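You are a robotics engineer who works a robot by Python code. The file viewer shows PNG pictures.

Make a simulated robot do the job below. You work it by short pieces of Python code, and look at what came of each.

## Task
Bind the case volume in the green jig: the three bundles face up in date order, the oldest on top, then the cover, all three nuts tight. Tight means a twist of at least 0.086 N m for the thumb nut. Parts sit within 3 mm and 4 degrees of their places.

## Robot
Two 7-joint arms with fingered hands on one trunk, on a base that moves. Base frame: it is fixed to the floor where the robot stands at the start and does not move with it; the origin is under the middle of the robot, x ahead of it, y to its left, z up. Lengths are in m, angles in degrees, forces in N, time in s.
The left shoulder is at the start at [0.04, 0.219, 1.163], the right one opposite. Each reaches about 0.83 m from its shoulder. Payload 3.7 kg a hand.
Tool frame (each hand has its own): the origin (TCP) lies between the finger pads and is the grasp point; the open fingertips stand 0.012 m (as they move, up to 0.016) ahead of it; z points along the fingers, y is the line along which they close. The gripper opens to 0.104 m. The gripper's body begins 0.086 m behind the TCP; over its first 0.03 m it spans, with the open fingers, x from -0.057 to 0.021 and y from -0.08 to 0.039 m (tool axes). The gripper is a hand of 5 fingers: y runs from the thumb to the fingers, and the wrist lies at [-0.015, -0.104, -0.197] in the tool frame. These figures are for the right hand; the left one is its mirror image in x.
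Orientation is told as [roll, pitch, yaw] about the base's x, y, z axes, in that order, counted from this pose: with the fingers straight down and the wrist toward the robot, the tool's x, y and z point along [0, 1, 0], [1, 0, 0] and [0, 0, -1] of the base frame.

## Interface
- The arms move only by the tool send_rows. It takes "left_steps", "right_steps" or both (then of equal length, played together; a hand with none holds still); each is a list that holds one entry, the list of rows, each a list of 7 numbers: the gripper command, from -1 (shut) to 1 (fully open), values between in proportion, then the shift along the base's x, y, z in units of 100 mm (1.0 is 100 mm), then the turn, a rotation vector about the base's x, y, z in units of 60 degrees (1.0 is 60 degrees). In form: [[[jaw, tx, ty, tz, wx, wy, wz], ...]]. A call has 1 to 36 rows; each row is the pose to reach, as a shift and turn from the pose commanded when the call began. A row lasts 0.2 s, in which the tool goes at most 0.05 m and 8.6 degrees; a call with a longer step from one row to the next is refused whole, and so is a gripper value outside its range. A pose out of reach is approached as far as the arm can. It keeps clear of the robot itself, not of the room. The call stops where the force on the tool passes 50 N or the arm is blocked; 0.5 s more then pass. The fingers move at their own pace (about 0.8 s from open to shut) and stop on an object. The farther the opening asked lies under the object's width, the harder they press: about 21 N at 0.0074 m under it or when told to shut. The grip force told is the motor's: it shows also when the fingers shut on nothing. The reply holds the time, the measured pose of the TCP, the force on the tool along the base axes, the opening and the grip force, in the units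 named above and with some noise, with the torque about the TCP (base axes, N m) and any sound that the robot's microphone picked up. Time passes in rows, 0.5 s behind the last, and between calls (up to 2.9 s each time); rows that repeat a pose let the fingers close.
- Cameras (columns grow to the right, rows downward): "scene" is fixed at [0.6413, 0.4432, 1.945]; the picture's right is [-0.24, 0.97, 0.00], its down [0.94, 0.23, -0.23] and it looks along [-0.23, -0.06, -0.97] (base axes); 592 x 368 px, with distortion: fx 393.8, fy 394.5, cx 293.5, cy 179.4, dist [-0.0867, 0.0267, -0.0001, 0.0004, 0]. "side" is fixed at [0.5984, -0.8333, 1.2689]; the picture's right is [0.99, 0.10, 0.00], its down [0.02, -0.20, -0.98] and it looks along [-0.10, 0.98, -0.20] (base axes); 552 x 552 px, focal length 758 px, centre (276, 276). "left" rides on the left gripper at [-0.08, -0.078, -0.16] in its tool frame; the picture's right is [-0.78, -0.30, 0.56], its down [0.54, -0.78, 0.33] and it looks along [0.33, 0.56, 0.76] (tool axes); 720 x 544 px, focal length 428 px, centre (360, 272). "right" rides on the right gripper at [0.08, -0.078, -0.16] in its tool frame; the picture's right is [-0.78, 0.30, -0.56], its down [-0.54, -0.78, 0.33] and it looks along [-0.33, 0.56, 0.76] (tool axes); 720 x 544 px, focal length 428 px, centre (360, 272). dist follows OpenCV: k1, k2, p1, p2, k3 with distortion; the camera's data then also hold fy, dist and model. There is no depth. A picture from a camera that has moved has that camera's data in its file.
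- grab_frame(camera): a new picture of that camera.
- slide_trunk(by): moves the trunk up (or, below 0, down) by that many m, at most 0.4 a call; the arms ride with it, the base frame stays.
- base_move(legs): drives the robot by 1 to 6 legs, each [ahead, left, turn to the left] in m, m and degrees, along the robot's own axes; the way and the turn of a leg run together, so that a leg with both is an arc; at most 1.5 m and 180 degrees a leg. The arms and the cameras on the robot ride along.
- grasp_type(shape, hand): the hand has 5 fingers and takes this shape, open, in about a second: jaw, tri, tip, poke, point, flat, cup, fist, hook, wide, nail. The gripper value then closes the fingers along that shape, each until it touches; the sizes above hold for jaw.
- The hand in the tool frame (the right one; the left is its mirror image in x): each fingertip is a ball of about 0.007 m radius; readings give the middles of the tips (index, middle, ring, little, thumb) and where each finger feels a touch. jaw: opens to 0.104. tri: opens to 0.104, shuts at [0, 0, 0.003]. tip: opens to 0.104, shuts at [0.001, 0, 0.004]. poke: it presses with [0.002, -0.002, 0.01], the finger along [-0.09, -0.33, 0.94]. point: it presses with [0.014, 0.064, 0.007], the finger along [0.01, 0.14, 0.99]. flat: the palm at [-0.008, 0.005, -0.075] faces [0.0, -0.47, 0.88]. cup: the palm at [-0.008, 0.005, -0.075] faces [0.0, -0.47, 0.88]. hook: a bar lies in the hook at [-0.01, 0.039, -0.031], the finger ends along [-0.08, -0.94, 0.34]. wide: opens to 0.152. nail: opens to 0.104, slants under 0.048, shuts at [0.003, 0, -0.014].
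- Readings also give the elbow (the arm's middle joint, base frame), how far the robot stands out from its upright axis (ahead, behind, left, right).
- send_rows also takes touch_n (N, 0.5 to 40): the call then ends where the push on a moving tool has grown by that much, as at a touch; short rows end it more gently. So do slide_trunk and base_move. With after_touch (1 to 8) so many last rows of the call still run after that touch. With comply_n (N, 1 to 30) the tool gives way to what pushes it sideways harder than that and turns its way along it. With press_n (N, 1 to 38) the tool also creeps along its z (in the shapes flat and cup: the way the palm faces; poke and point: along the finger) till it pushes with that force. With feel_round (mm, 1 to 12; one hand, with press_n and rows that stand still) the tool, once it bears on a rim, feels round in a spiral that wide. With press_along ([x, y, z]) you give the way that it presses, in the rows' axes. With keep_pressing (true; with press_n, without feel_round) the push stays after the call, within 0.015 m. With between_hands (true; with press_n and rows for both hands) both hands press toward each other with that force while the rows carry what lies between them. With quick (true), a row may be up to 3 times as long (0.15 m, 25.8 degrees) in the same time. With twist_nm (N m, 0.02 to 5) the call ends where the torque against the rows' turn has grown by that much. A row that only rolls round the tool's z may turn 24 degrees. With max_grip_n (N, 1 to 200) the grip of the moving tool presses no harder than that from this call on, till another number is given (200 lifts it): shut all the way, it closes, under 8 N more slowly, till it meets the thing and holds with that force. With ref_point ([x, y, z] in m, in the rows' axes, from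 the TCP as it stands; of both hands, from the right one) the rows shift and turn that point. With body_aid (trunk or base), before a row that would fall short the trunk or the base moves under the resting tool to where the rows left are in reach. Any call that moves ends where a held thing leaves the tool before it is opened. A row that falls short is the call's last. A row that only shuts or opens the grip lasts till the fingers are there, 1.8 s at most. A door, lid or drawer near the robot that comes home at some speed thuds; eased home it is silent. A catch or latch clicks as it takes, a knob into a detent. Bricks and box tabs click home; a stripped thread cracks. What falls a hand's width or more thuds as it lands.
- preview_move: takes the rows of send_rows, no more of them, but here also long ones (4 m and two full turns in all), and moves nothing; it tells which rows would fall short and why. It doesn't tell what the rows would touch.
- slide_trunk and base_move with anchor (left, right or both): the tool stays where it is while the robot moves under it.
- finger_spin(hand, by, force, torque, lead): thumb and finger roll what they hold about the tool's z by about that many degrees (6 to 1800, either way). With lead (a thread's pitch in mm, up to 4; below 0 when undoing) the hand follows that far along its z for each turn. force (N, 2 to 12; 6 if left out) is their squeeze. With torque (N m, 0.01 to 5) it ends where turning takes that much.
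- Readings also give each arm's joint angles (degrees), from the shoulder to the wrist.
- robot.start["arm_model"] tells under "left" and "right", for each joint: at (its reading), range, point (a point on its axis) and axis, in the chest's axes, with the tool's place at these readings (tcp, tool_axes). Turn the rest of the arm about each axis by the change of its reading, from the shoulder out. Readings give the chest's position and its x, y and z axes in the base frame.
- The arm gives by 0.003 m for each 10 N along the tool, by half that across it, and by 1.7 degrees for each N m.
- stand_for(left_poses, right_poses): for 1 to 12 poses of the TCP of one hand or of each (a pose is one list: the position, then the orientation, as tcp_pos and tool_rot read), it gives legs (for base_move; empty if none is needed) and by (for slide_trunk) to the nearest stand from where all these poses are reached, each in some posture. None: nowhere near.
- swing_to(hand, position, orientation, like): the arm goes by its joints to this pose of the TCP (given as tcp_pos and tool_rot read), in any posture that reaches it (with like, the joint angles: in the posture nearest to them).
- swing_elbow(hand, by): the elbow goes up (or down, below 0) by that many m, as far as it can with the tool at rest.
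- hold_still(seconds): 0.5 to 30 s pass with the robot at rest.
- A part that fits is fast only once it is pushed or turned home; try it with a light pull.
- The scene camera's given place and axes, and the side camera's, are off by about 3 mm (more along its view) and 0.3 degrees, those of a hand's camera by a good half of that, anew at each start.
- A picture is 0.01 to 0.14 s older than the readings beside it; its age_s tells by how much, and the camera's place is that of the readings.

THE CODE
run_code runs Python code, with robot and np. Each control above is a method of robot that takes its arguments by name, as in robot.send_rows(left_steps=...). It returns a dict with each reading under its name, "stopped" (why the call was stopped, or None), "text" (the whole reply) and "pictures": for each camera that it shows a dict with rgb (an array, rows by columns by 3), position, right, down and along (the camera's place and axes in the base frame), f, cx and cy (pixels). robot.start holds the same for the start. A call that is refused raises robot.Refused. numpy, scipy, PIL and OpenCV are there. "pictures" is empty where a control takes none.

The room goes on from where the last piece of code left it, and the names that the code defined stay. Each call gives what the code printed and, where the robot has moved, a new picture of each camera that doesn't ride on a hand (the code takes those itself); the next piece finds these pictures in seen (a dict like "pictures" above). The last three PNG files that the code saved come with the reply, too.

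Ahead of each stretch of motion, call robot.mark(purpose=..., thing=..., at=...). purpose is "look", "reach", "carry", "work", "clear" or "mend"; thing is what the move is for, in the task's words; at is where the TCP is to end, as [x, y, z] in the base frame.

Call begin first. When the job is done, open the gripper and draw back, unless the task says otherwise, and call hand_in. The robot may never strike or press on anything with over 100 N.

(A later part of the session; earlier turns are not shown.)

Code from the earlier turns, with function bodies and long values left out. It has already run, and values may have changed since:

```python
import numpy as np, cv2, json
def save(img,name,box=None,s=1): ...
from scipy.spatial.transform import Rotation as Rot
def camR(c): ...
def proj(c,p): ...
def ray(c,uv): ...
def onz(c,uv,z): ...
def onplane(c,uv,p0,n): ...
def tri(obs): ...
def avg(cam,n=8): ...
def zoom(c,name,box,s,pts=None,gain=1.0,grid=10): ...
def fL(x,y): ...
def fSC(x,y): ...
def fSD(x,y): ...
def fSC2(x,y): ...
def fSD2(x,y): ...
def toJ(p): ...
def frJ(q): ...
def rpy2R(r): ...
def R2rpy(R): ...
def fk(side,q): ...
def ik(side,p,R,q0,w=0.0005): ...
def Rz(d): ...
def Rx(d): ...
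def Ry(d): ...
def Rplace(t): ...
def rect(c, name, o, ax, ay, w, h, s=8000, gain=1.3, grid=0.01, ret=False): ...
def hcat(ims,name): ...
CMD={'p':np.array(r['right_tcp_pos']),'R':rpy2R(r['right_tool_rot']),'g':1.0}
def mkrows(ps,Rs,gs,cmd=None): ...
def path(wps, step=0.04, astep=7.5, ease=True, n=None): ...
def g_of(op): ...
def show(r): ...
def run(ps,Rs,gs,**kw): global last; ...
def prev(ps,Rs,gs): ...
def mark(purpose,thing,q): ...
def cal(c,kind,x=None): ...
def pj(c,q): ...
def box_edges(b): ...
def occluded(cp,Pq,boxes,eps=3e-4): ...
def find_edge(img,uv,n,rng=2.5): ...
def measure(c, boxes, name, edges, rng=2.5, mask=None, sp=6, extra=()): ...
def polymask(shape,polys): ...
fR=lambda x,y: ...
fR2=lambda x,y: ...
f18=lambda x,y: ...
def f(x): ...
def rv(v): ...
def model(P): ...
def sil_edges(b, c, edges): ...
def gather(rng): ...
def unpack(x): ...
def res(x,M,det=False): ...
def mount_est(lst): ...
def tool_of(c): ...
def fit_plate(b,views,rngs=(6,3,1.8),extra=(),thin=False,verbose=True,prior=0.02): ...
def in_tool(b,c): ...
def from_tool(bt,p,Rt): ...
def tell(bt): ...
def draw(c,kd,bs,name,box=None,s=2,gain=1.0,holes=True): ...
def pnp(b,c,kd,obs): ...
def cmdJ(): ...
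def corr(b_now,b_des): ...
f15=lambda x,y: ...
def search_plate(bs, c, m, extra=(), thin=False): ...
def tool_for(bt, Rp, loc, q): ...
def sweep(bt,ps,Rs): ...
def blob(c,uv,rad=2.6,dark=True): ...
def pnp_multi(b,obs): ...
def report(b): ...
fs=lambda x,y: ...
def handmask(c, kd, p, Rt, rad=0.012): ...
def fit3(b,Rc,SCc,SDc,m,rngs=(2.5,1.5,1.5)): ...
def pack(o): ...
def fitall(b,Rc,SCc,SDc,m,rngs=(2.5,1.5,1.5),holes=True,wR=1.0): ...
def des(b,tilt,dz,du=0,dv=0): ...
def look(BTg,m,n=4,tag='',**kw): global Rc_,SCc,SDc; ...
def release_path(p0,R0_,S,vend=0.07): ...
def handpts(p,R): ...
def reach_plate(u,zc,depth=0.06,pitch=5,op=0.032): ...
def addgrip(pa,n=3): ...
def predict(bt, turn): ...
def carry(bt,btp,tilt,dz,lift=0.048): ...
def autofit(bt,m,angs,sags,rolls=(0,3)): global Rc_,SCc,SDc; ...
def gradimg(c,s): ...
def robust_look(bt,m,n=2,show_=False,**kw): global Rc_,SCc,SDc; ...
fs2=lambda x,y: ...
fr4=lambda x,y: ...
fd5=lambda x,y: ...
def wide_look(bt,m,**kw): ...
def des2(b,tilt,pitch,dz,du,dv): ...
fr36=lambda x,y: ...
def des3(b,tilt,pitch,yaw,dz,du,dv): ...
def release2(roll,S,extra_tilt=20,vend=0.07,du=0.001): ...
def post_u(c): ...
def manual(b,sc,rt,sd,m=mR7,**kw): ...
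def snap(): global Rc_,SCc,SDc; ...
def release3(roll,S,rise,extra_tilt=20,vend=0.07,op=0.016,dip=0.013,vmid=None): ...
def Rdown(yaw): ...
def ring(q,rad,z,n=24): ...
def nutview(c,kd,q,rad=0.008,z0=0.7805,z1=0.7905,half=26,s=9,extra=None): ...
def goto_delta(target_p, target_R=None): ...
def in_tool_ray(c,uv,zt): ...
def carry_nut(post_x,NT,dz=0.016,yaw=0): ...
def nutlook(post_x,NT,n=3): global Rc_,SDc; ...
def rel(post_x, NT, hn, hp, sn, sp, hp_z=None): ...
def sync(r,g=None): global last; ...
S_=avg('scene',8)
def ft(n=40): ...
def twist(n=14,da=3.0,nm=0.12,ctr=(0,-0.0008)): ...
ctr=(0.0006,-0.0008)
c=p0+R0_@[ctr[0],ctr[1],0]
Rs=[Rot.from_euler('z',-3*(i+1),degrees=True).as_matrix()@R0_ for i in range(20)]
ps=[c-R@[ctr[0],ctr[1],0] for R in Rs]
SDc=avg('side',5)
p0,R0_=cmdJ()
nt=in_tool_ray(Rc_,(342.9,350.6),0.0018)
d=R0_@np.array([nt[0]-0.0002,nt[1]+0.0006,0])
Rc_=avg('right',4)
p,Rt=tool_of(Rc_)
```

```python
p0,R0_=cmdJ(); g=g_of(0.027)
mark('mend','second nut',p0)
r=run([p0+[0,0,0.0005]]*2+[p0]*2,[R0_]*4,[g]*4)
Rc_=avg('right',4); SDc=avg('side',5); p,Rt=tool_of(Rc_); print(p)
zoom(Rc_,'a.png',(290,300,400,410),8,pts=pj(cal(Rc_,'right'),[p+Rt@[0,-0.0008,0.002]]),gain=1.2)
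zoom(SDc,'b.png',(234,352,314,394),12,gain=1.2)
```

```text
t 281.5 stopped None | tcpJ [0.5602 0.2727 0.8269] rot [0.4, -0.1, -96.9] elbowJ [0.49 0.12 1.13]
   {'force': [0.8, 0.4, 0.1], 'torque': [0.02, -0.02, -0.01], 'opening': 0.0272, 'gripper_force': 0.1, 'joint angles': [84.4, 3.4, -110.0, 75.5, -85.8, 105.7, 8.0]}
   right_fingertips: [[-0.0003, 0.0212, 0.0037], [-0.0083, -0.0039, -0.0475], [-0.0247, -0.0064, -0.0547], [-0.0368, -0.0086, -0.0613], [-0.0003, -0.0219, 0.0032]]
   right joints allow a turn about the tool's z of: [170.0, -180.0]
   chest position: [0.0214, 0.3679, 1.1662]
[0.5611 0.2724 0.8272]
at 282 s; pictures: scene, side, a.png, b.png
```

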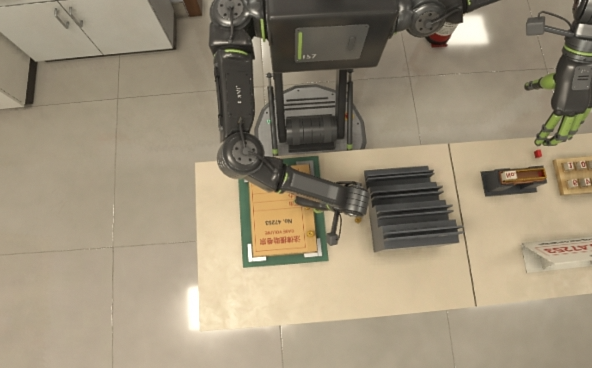

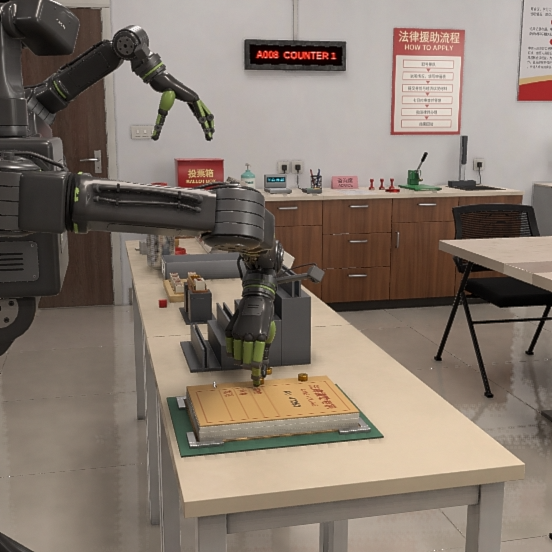

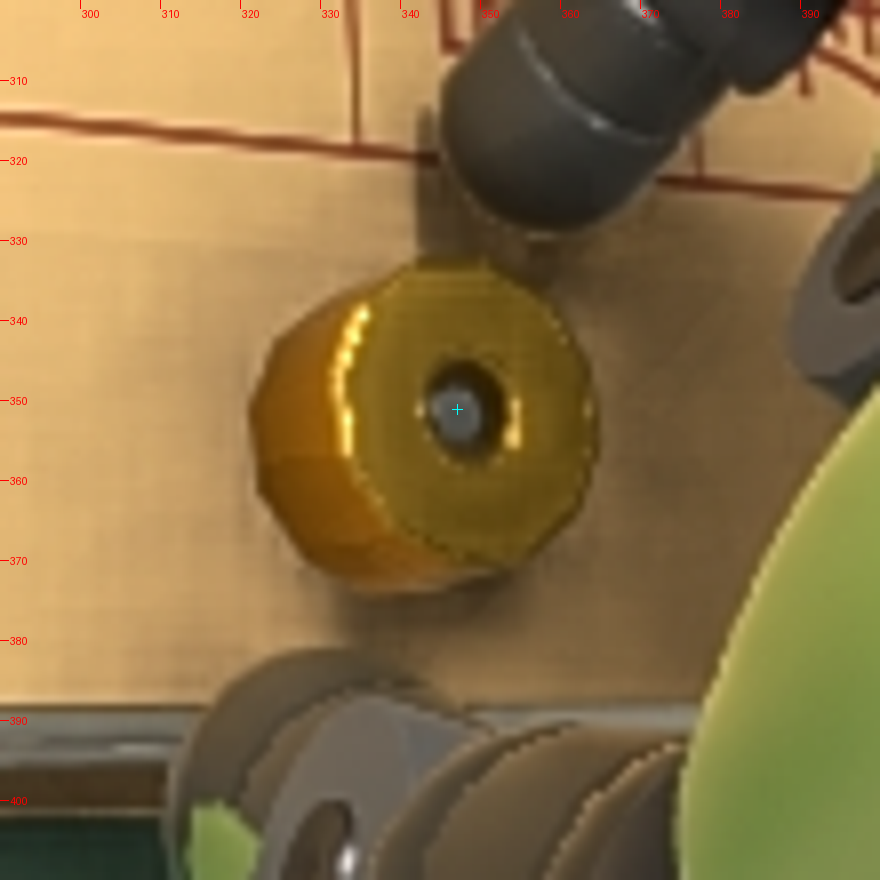

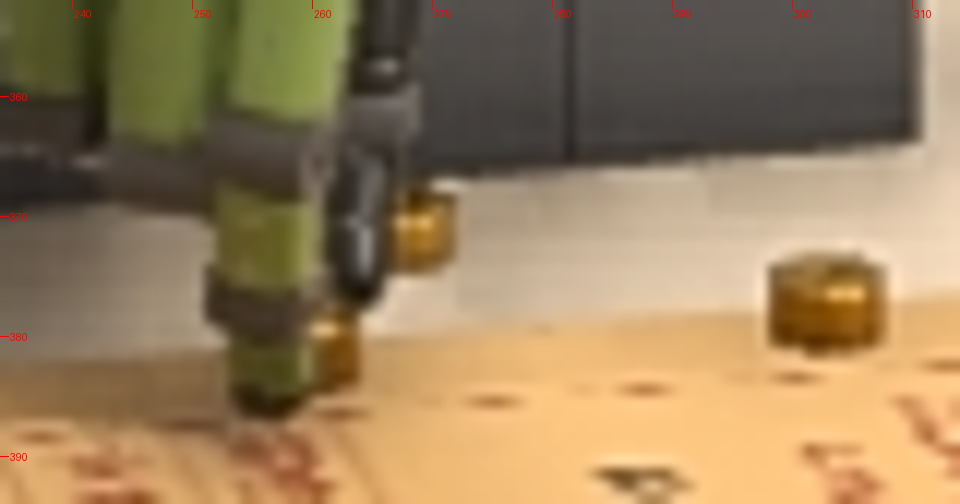

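```python
p0,R0_=cmdJ()
ps=[p0+[0,0,-z] for z in (0.0007,0.0014,0.0021,0.0028,0.0035,0.0042)]
r=run(ps,[R0_]*len(ps),[g]*len(ps),touch_n=1.2)
Rc_=avg('right',4); p,Rt=tool_of(Rc_); print(p)
zoom(Rc_,'a.png',(290,300,400,410),8,pts=pj(cal(Rc_,'right'),[p+Rt@[0,-0.0008,0.001]]),gain=1.2)
```

```text
t 283.4 stopped None | tcpJ [0.5581 0.2733 0.8254] rot [0.1, -0.4, -97.2] elbowJ [0.49 0.12 1.13]
   {'force': [-4.7, -1.0, 7.7], 'torque': [-0.06, -0.05, -0.04], 'opening': 0.0276, 'gripper_force': 0.1, 'joint angles': [84.1, 3.3, -110.0, 75.0, -85.6, 105.8, 7.8]}
   right_fingertips: [[-0.0003, 0.0212, 0.0037], [-0.0079, -0.0043, -0.0472], [-0.0247, -0.0064, -0.0547], [-0.0368, -0.0086, -0.0613], [-0.0003, -0.0219, 0.0032]]
   right_touch: [[0.0032, 0.0234, 0.0122], -, -, -, -]
   right joints allow a turn about the tool's z of: [170.0, -180.0]
   chest position: [0.0197, 0.3679, 1.1667]
[0.559  0.2728 0.8258]
at 284 s; pictures: scene, side, a.png
```

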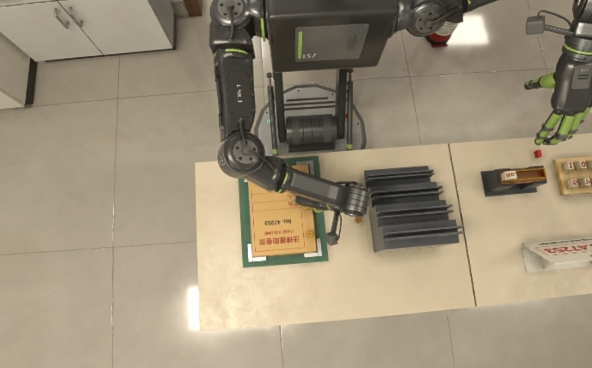

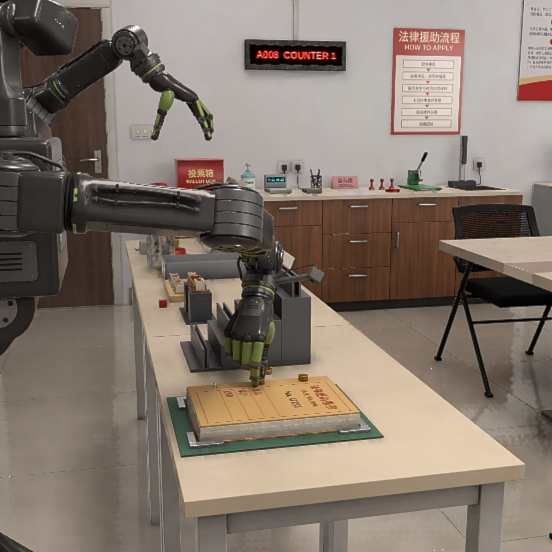

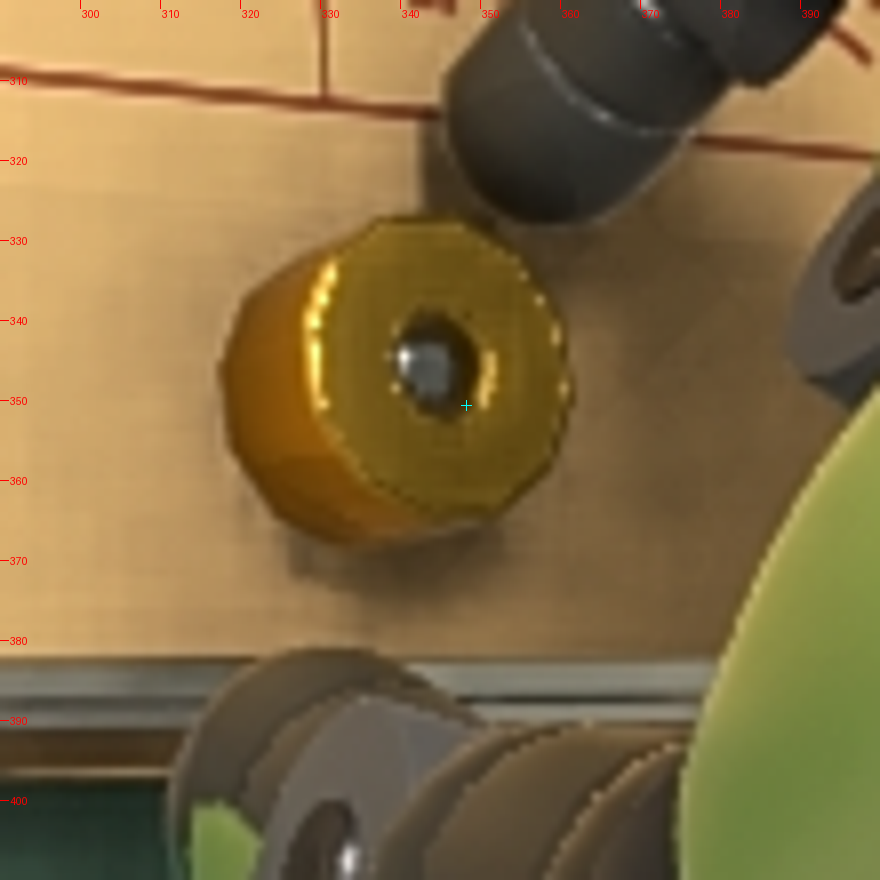

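```python
p0,R0_=cmdJ(); print(p0)
r=run([p0+[0,0,0.0012]]+[p0+[0,0,0.002]]*4,[R0_]*5,[g]*5,press_n=1.0)
Rc_=avg('right',4); SDc=avg('side',5); p,Rt=tool_of(Rc_); print(p)
zoom(Rc_,'a.png',(290,300,400,410),8,pts=pj(cal(Rc_,'right'),[p+Rt@[0,-0.0008,0.001]]),gain=1.2)
zoom(SDc,'b.png',(160,355,400,465),5)
```

```text
[0.5601 0.272  0.8218]
t 288.3 stopped None | tcpJ [0.5602 0.2714 0.8269] rot [0.1, -0.1, -97.0] elbowJ [0.49 0.11 1.13]
   {'force': [-1.1, -0.1, -0.4], 'torque': [0.02, 0.0, -0.01], 'opening': 0.0273, 'gripper_force': 0.0, 'joint angles': [84.4, 3.6, -109.9, 75.5, -85.7, 105.7, 7.9]}
   right_mean force: [-0.68, -0.09, 1.52]
   right_fingertips: [[-0.0003, 0.0212, 0.0037], [-0.009, -0.0038, -0.0469], [-0.0247, -0.0064, -0.0547], [-0.0368, -0.0086, -0.0613], [-0.0003, -0.0219, 0.0032]]
   right joints allow a turn about the tool's z of: [170.0, -180.0]
   chest position: [0.0216, 0.3673, 1.1655]
[0.5604 0.2706 0.8271]
at 288 s; pictures: scene, side, a.png, b.png
```

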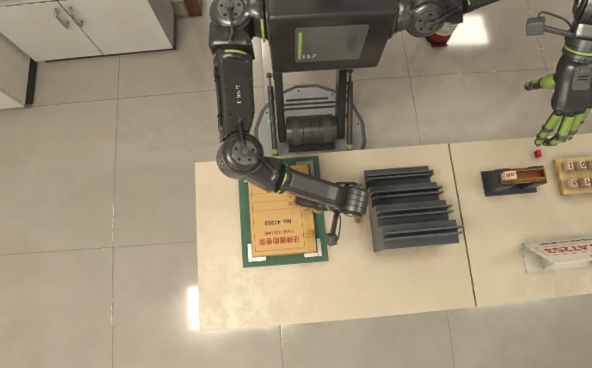

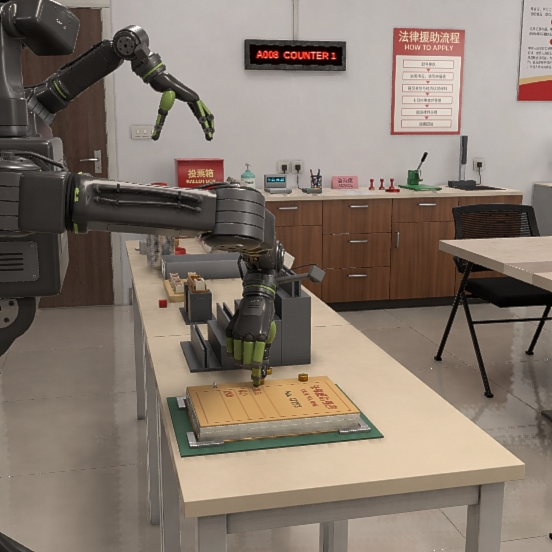

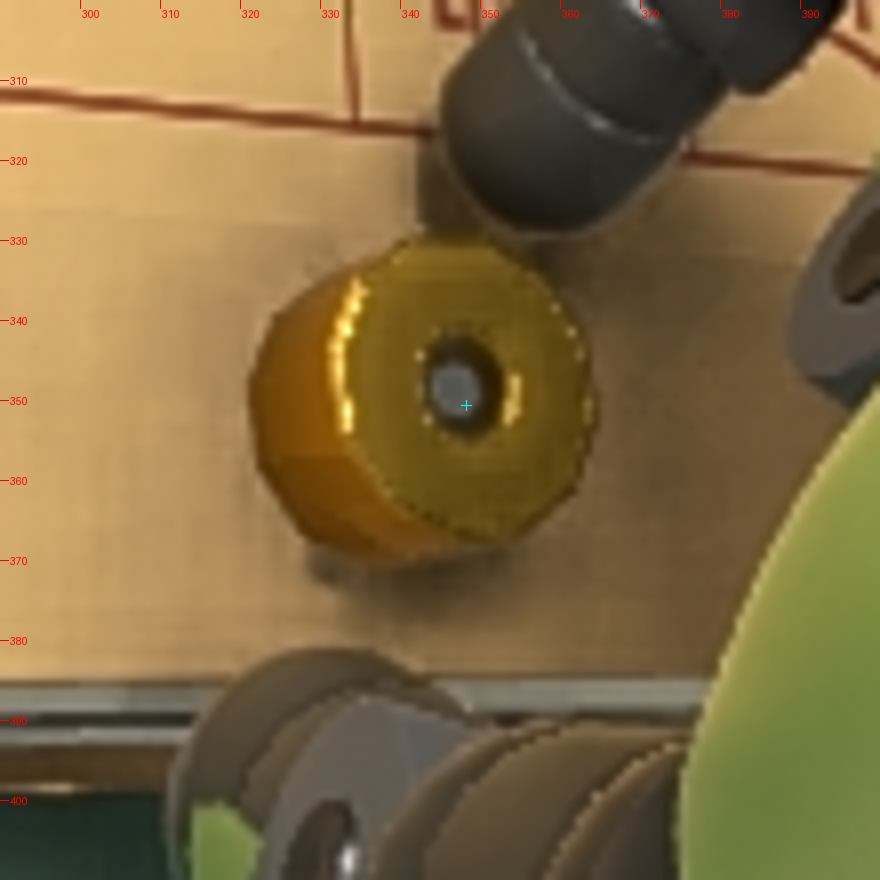

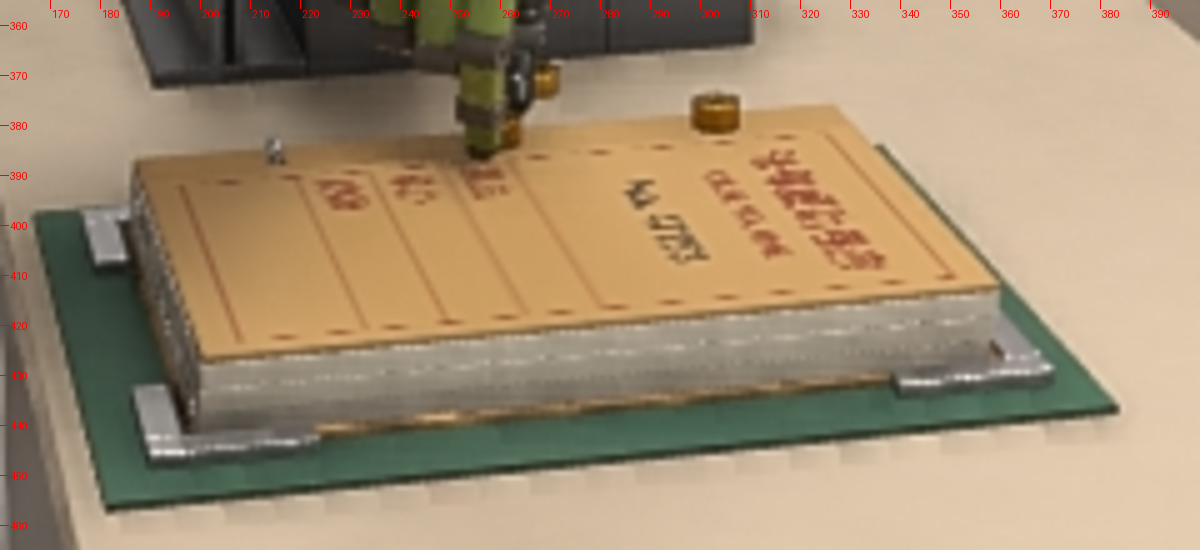

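```python
p0,R0_=cmdJ()
mark('work','second nut',p0+[0,0,-0.001])
r=run([p0+[0,0,-0.001]]*3,[R0_]*3,[g]*3)
Rc_=avg('right',5); p,Rt=tool_of(Rc_); print(p)
zoom(Rc_,'a.png',(290,300,400,410),8,pts=pj(cal(Rc_,'right'),[p+Rt@[0,-0.0008,0.001]]),gain=1.2)
```

```text
t 289.2 stopped None | tcpJ [0.5591 0.2711 0.8265] rot [0.1, -0.2, -97.0] elbowJ [0.49 0.11 1.13]
   {'force': [-1.0, -0.2, 2.8], 'torque': [-0.08, 0.04, -0.05], 'opening': 0.0272, 'gripper_force': 0.1, 'joint angles': [84.4, 3.8, -109.9, 75.7, -85.7, 105.6, 7.9]}
   right_mean force: [-0.9, 0.34, 1.32]
   right_fingertips: [[-0.0003, 0.0212, 0.0037], [-0.0081, -0.0042, -0.0472], [-0.0247, -0.0064, -0.0547], [-0.0368, -0.0086, -0.0613], [-0.0003, -0.0219, 0.0032]]
   right joints allow a turn about the tool's z of: [170.0, -180.0]
   chest position: [0.0211, 0.3673, 1.1655]
[0.5602 0.271  0.8274]
at 289 s; pictures: scene, side, a.png
```

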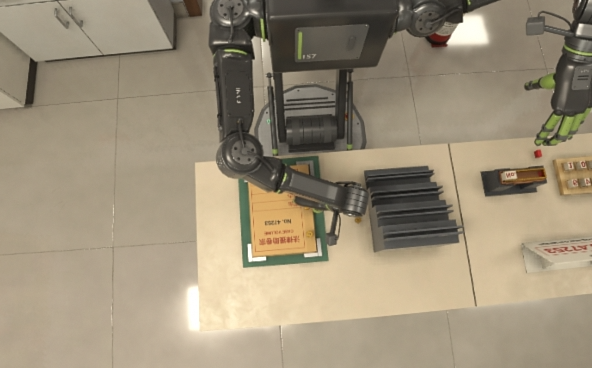

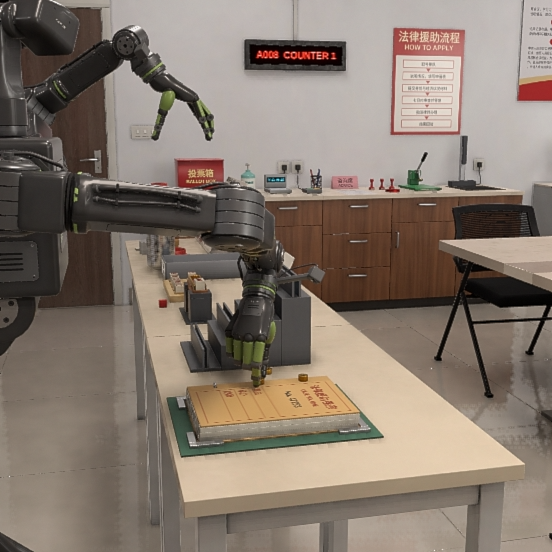

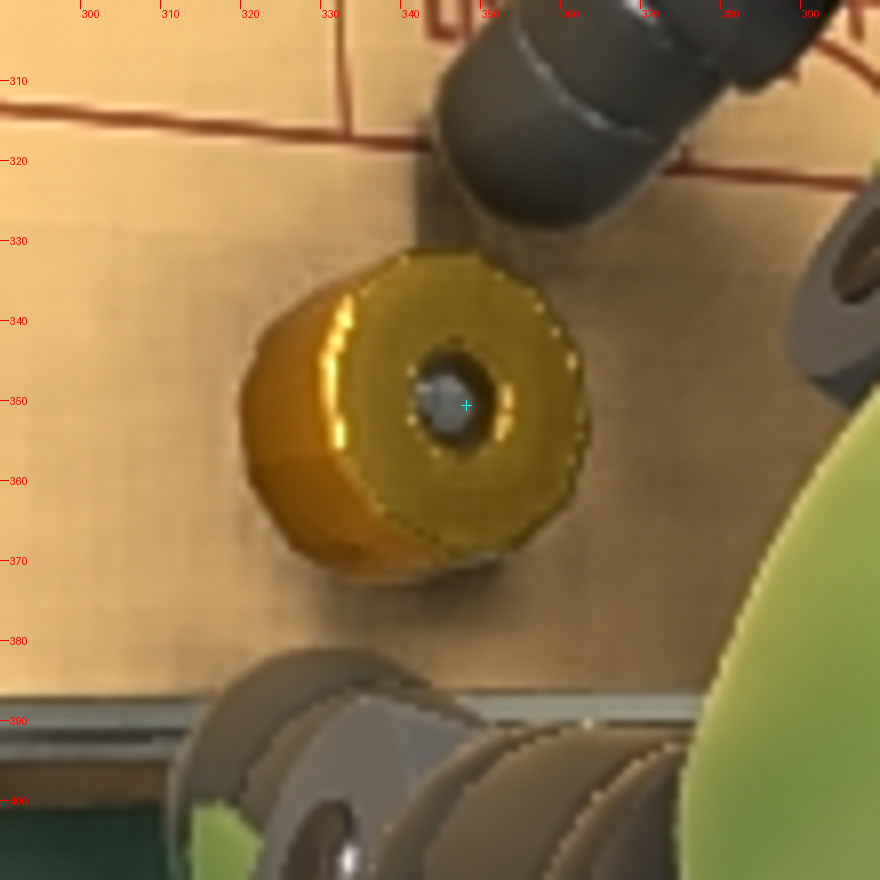

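```python
p0,R0_=cmdJ()
r=run([p0]*2,[R0_]*2,[-1]*2,max_grip_n=10)
r=robot.finger_spin(hand='right',by=360,force=7,torque=0.125); sync(r)
Rc_=avg('right',5); SDc=avg('side',5); p,Rt=tool_of(Rc_); print(p)
zoom(Rc_,'a.png',(290,300,400,410),8,pts=pj(cal(Rc_,'right'),[p+Rt@[0,-0.0008,0.001]]),gain=1.2)
zoom(SDc,'b.png',(160,355,400,465),5)
```

```text
t 290.6 stopped None | tcpJ [0.5594 0.2712 0.8266] rot [0.1, -0.1, -97.0] elbowJ [0.49 0.11 1.13]
   {'force': [-1.6, 0.9, 11.8], 'torque': [0.06, 0.14, -0.03], 'opening': 0.0057, 'gripper_force': 10.1, 'joint angles': [84.4, 3.8, -109.9, 75.8, -85.7, 105.6, 7.9]}
   right_mean force: [-0.94, -0.22, 2.99]
   right_fingertips: [[0.0012, 0.0114, 0.0046], [-0.0085, -0.0027, -0.0505], [-0.0254, -0.0076, -0.0603], [-0.036, -0.0079, -0.0662], [-0.0015, -0.0086, 0.0022]]
   right joints allow a turn about the tool's z of: [170.0, -180.0]
   chest position: [0.0212, 0.3674, 1.1655]
t 334.7 stopped it turns too hard, or the strokes slip, at about 0.02 N m | tcpJ [0.5729 0.2724 0.8312] rot [0.0, 0.2, -77.1] elbowJ [0.49 0.11 1.14]
   {'force': [0.5, 0.7, 0.1], 'torque': [0.02, -0.03, -0.02], 'opening': 0.0255, 'gripper_force': 0.1, 'joint angles': [87.0, 3.8, -112.3, 81.7, -93.7, 103.7, -6.1]}
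   right_fingertips: [[-0.0002, 0.0204, 0.0041], [-0.0079, -0.0033, -0.0465], [-0.0246, -0.0071, -0.0546], [-0.0362, -0.0089, -0.0622], [-0.0002, -0.0218, 0.0022]]
   chest position: [0.0215, 0.3672, 1.1655]
   fingers rolled: 215.0
   strokes: 3
   stopped: it turns too hard, or the strokes slip, at about 0.02 N m
[0.5717 0.2725 0.8308]
at 335 s; pictures: scene, side, a.png, b.png
```

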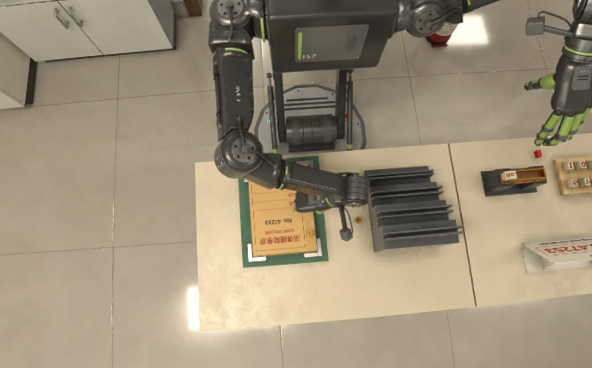

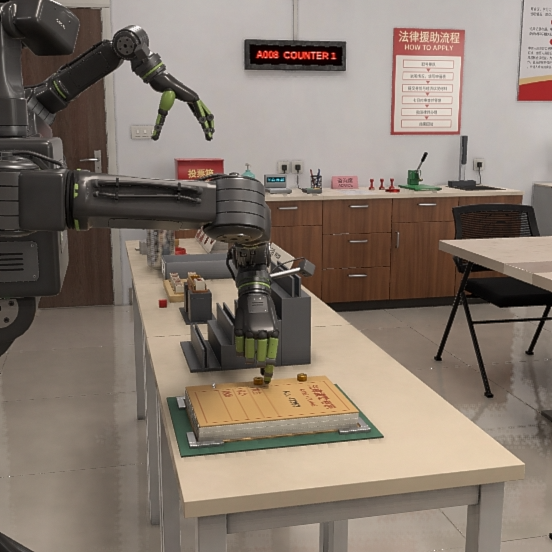

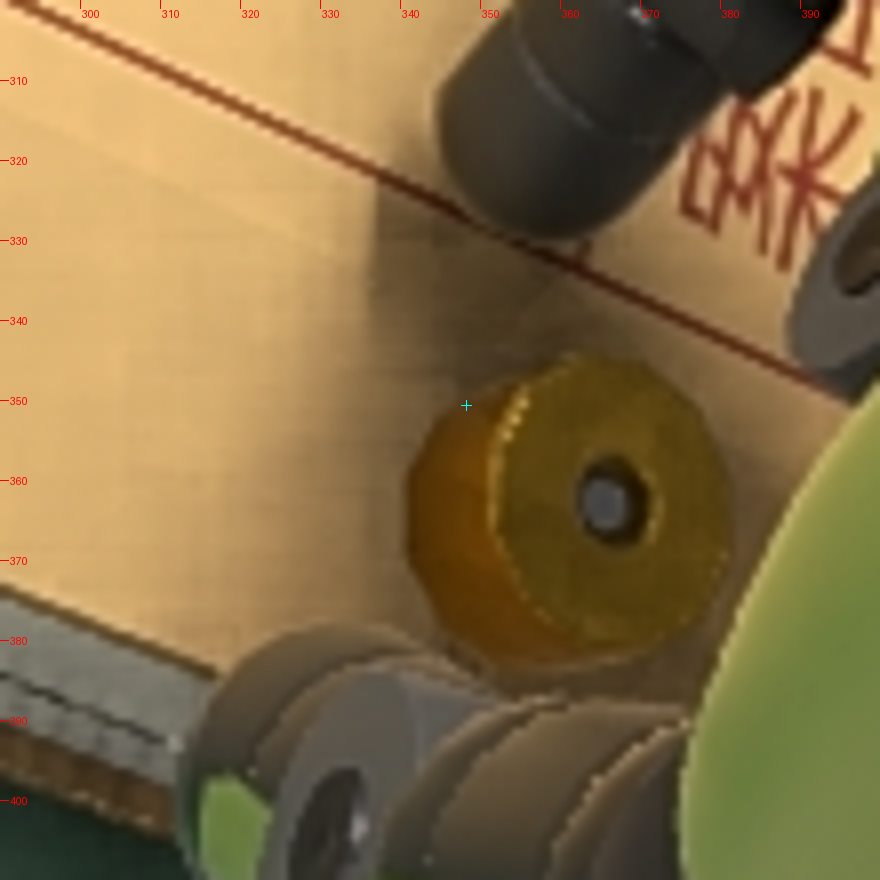

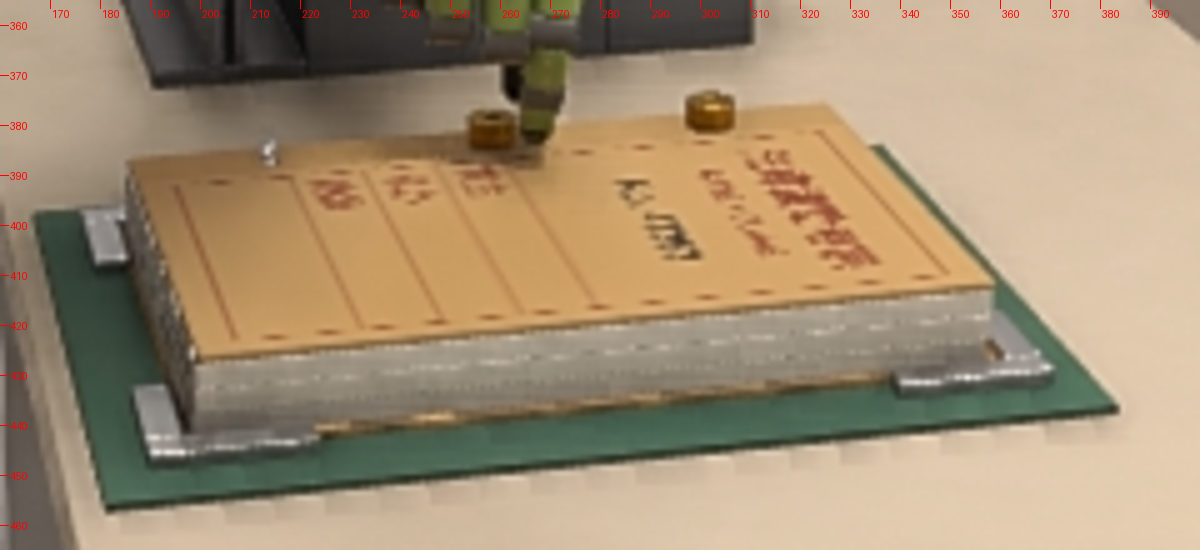

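```python
SDc=avg('side',6); print(post_u(SDc))
nq=toJ(onz(cal(Rc_,'right'),(366.5,362.5),0.8245)); print('nut by hand cam',nq)
p0,R0_=cmdJ()
hov=np.array([0.5570,0.2705,0.850])
mark('mend','second nut',hov)
pa=path([(p0+[0,0,0.014],R0_,CMD['g']),(np.array([0.565,0.2715,0.852]),Rdown(-70),CMD['g']),(hov,Rdown(0),CMD['g'])],step=0.03,astep=8.0)
print(len(pa[0])); prev(*pa)
r=run(*pa)
r=robot.grasp_type(shape='nail',hand='right'); show(r); last=r; CMD['g']=1
```

```text
[-0.1243  2.8177 -1.2572]
nut by hand cam [0.5579 0.2726 0.8245]
14
every row is in reach
right fingertips at the last pose, as now bent (base frame): [[0.46, 0.44, 0.846], [0.441, 0.425, 0.897], [0.442, 0.407, 0.905], [0.444, 0.396, 0.912], [0.421, 0.427, 0.847]]
t 337.7 stopped None | tcpJ [0.5554 0.2699 0.85  ] rot [0.1, 0.2, 18.7] elbowJ [0.47 0.01 1.21]
   {'force': [0.6, 0.5, 0.2], 'torque': [0.01, 0.02, 0.0], 'opening': 0.0255, 'gripper_force': 0.0, 'joint angles': [100.3, 22.8, -127.0, 122.3, -139.6, 69.1, -62.6]}
   right_fingertips: [[-0.0002, 0.0204, 0.0041], [-0.0079, -0.0033, -0.0465], [-0.0246, -0.0071, -0.0546], [-0.036, -0.0086, -0.0608], [-0.0002, -0.0218, 0.0022]]
   right joints allow a turn about the tool's z of: [290.0, -60.0]
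   chest position: [0.0219, 0.3665, 1.1678]
t 338.6 stopped None | tcpJ [0.5555 0.27   0.8501] rot [0.2, 0.1, 18.4] elbowJ [0.47 0.01 1.21]
   {'force': [0.6, 0.1, -0.9], 'torque': [0.05, 0.0, 0.0], 'opening': 0.0915, 'gripper_force': 0.0, 'joint angles': [100.3, 22.9, -127.0, 122.4, -139.7, 69.0, -62.5]}
   right_fingertips: [[0.0, 0.0575, 0.0015], [-0.0101, -0.0029, -0.0469], [-0.0246, -0.0071, -0.0546], [-0.036, -0.0086, -0.0608], [-0.0006, -0.0577, 0.0017]]
   chest position: [0.0219, 0.3666, 1.1678]
at 339 s; pictures: scene, side
```

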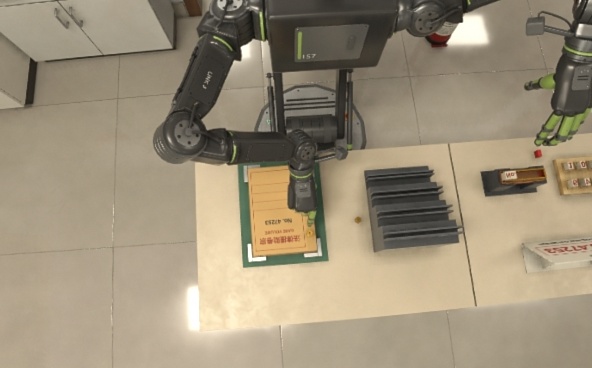

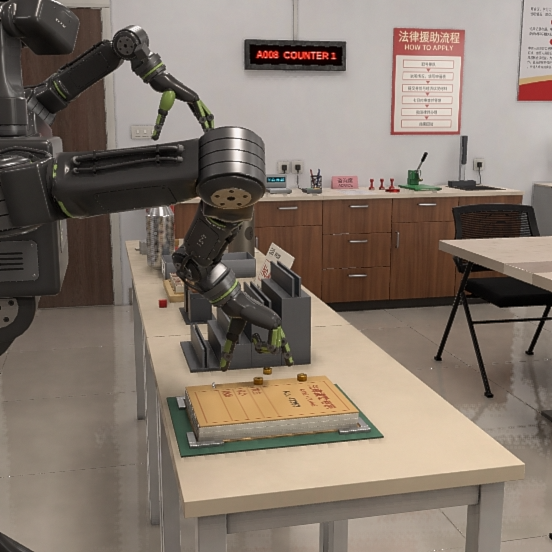

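```python
p0,R0_=cmdJ(); g28=g_of(0.028)
mark('mend','second nut',[0.557,0.2705,0.81])
ps=[p0+[0,0,-z] for z in (0.001,0.004,0.008,0.011,0.012,0.012)]
r=run(ps,[R0_]*6,[g28]*6)
Rc_=avg('right',5); SDc=avg('side',5); p,Rt=tool_of(Rc_); print(p)
zoom(Rc_,'a.png',(280,290,420,430),7,pts=pj(cal(Rc_,'right'),[[0.5576,0.2715,0.823]]),gain=1.2)
zoom(SDc,'b.png',(228,340,290,394),16,gain=1.2)
```

```text
t 340.5 stopped None | tcpJ [0.5552 0.2698 0.8389] rot [0.2, 0.0, 18.7] elbowJ [0.47 0.01 1.2 ]
   {'force': [0.0, -0.2, -0.3], 'torque': [-0.02, 0.0, 0.0], 'opening': 0.0304, 'gripper_force': 3.5, 'joint angles': [98.6, 22.6, -127.7, 121.5, -141.7, 68.9, -61.7]}
   right_fingertips: [[0.0019, 0.0218, -0.0135], [-0.0101, -0.0029, -0.0469], [-0.0246, -0.0071, -0.0546], [-0.0358, -0.0081, -0.0623], [0.0023, -0.0235, -0.015]]
   right joints allow a turn about the tool's z of: [290.0, -60.0]
   chest position: [0.0219, 0.3666, 1.1678]
[0.5555 0.2705 0.8377]
at 340 s; pictures: scene, side, a.png, b.png
```

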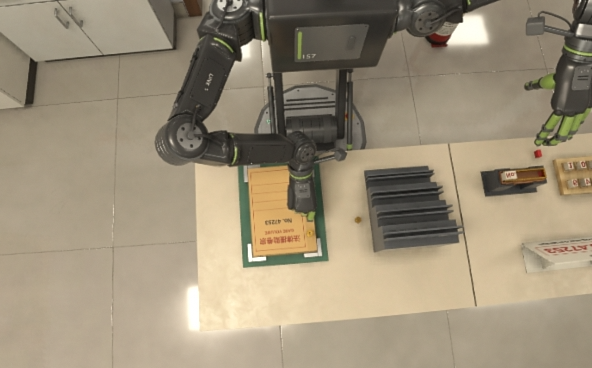

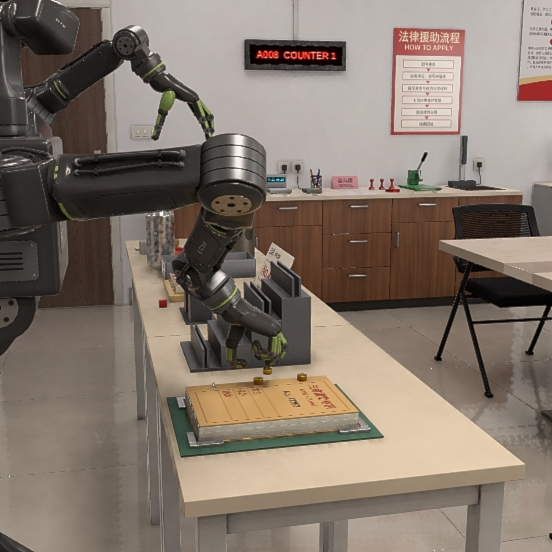

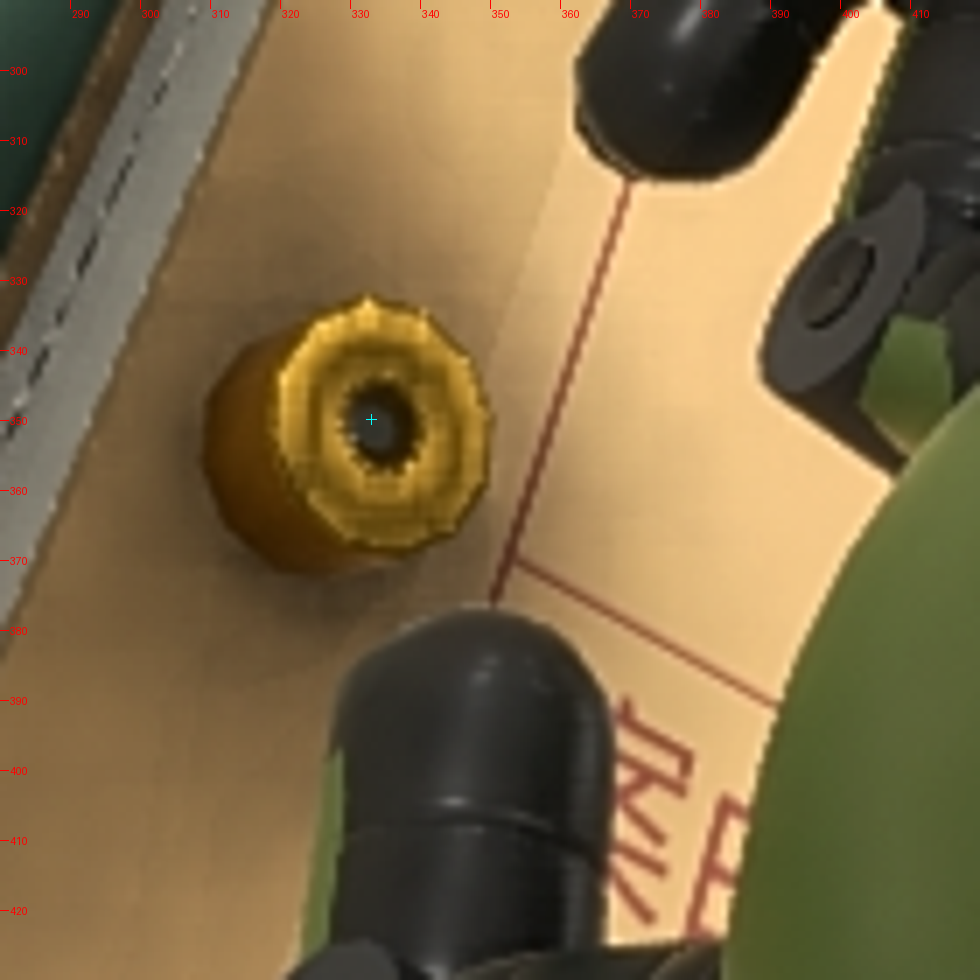

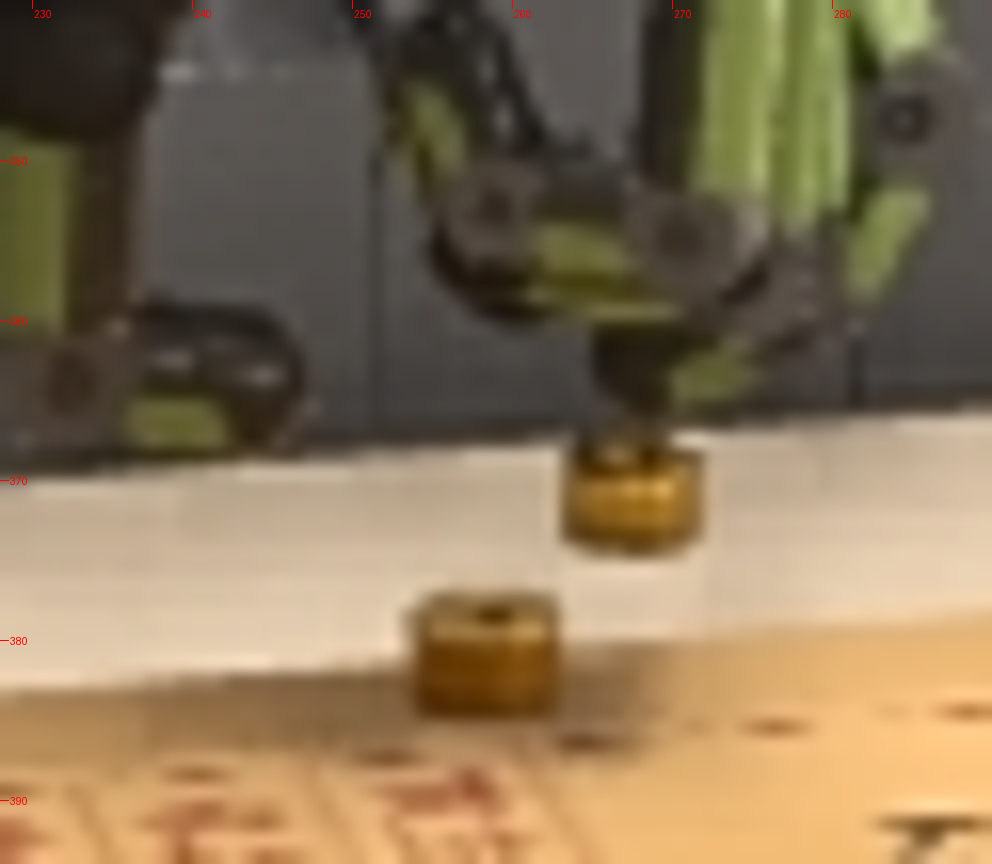

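```python
for z in (0.823,0.8245,0.826): print(z,toJ(onz(cal(Rc_,'right'),(334.3,350.7),z)))
nq=toJ(onz(cal(Rc_,'right'),(334.3,350.7),0.8245))
tgt=np.array([nq[0]+0.0008,nq[1]-0.0025,0.8125])
pt,Rt_=goto_delta(tgt,Rdown(0)); p0,R0_=cmdJ(); print(pt-p0)
ps=[np.r_[p0[:2]+(pt-p0)[:2]*f,z] for f,z in ((0.7,pt[2]+0.018),(1,pt[2]+0.010),(1,pt[2]+0.004),(1,pt[2]),(1,pt[2]),(1,pt[2]))]
r=run(ps,[Rt_]*len(ps),[g28]*len(ps),touch_n=2.5)
def naillook(box=(228,350,290,394)):
    global Rc_,SDc,p,Rt
    Rc_=avg('right',5); SDc=avg('side',5); p,Rt=tool_of(Rc_); print('tool',p)
    ft_=np.array(last['right_fingertips']); m=(ft_[0]+ft_[4])/2; print('tips mid',m)
    zoom(Rc_,'a.png',(300,290,420,410),8,pts=pj(cal(Rc_,'right'),[p+Rt@(m+[0,0,dz]) for dz in (-0.002,0.002,0.008)]),gain=1.2)
    zoom(SDc,'b.png',box,16,gain=1.2)
naillook()
```

```text
0.823 [0.5576 0.2708 0.823 ]
0.8245 [0.5569 0.2715 0.8245]
0.826 [0.5562 0.2721 0.826 ]
[ 0.0021 -0.0015 -0.0252]
t 342.1 stopped None | tcpJ [0.5583 0.2686 0.8127] rot [0.2, 0.1, 18.5] elbowJ [0.47 0.02 1.18]
   {'force': [0.3, 0.0, 0.0], 'torque': [0.0, 0.04, 0.0], 'opening': 0.0277, 'gripper_force': 0.1, 'joint angles': [94.9, 22.0, -129.1, 118.7, -145.5, 68.0, -60.7]}
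   right_mean force: [0.07, -0.45, 0.0]
   right_fingertips: [[0.0019, 0.0218, -0.0135], [-0.0085, -0.0041, -0.0468], [-0.0246, -0.0071, -0.0546], [-0.0362, -0.0082, -0.0624], [0.0022, -0.0221, -0.0147]]
   right joints allow a turn about the tool's z of: [290.0, -60.0]
   chest position: [0.0219, 0.3666, 1.1678]
tool [0.5568 0.2674 0.8117]
tips mid [ 0.0021 -0.0002 -0.0141]
at 342 s; pictures: scene, side, a.png, b.png
```

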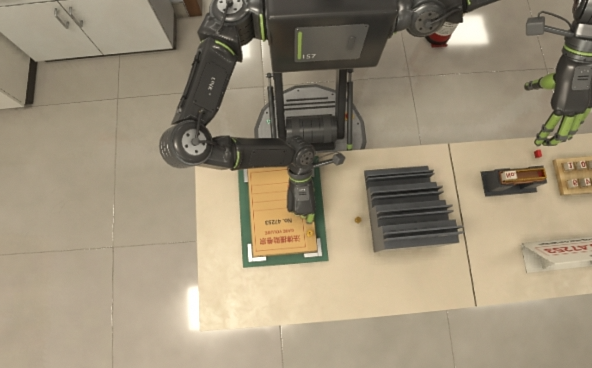

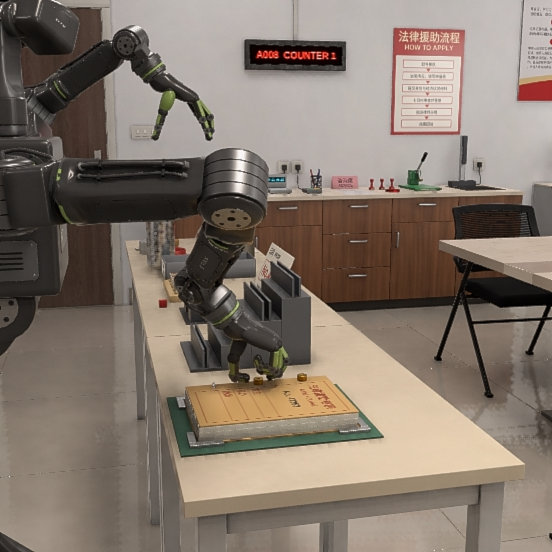

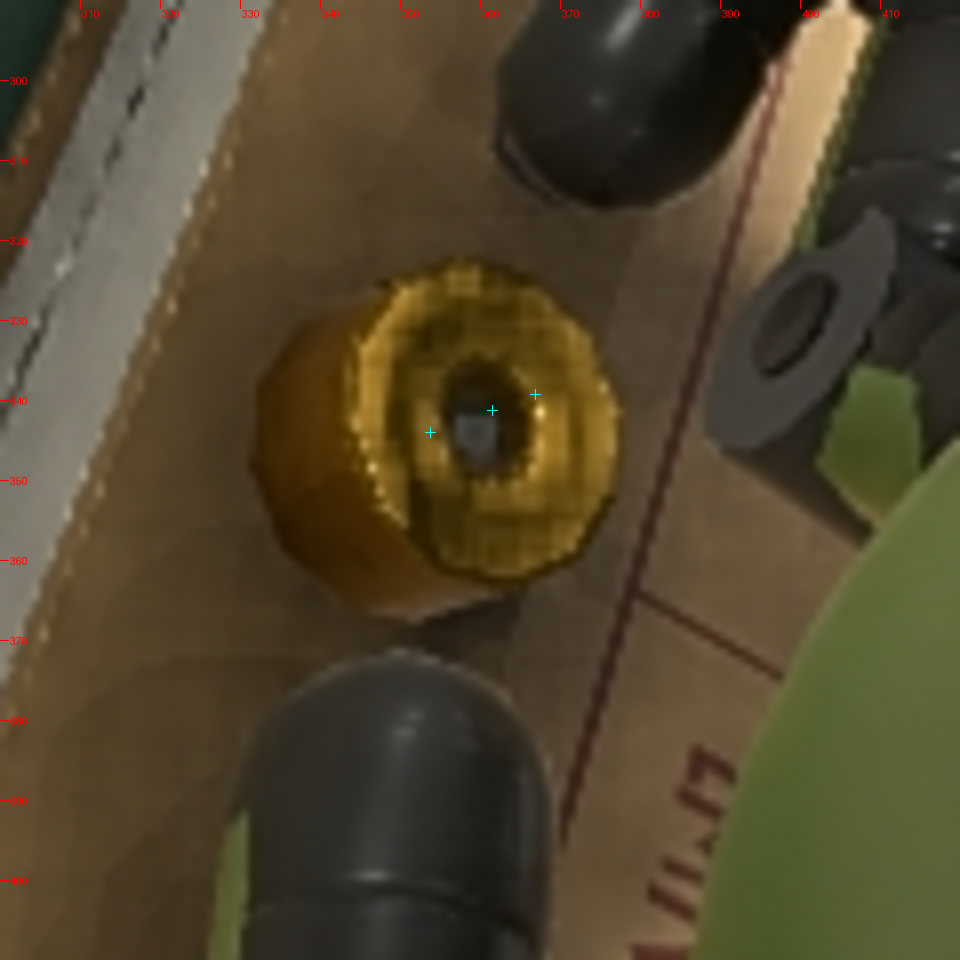

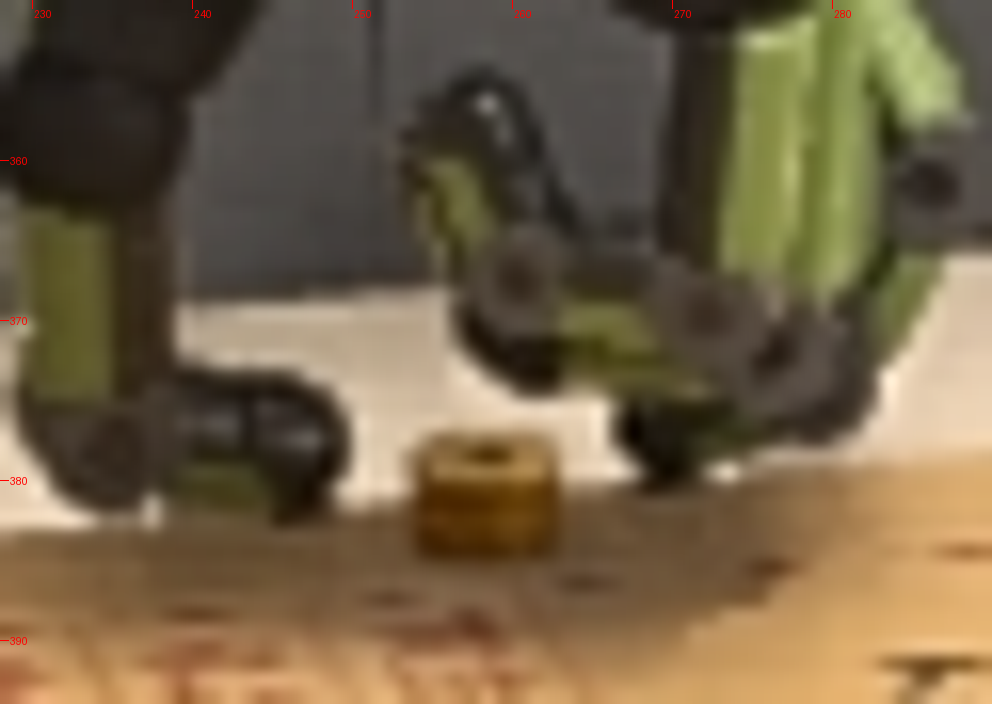

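```python
p0,R0_=cmdJ()
ps=[p0+[-0.0001,0.0005,-z] for z in (0.0012,0.0024,0.0034,0.0044,0.0054,0.0064,0.0074,0.0084)]
r=run(ps,[R0_]*len(ps),[g28]*len(ps),touch_n=2.0)
naillook()
```

```text
t 344.2 stopped None | tcpJ [0.5584 0.2709 0.8066] rot [0.3, 0.0, 18.5] elbowJ [0.48 0.02 1.18]
   {'force': [1.0, -0.6, 5.1], 'torque': [0.06, -0.03, -0.04], 'opening': 0.0285, 'gripper_force': 0.1, 'joint angles': [93.9, 21.3, -129.2, 117.7, -146.1, 67.9, -60.4]}
   right_fingertips: [[0.0023, 0.0219, -0.0131], [-0.0085, -0.0041, -0.0468], [-0.0246, -0.0071, -0.0546], [-0.0362, -0.0082, -0.0624], [0.0022, -0.0221, -0.0147]]
   right joints allow a turn about the tool's z of: [290.0, -60.0]
   chest position: [0.0216, 0.3664, 1.1678]
tool [0.558  0.2712 0.8067]
tips mid [ 0.0023 -0.0001 -0.0139]
at 344 s; pictures: scene, side, a.png, b.png
```

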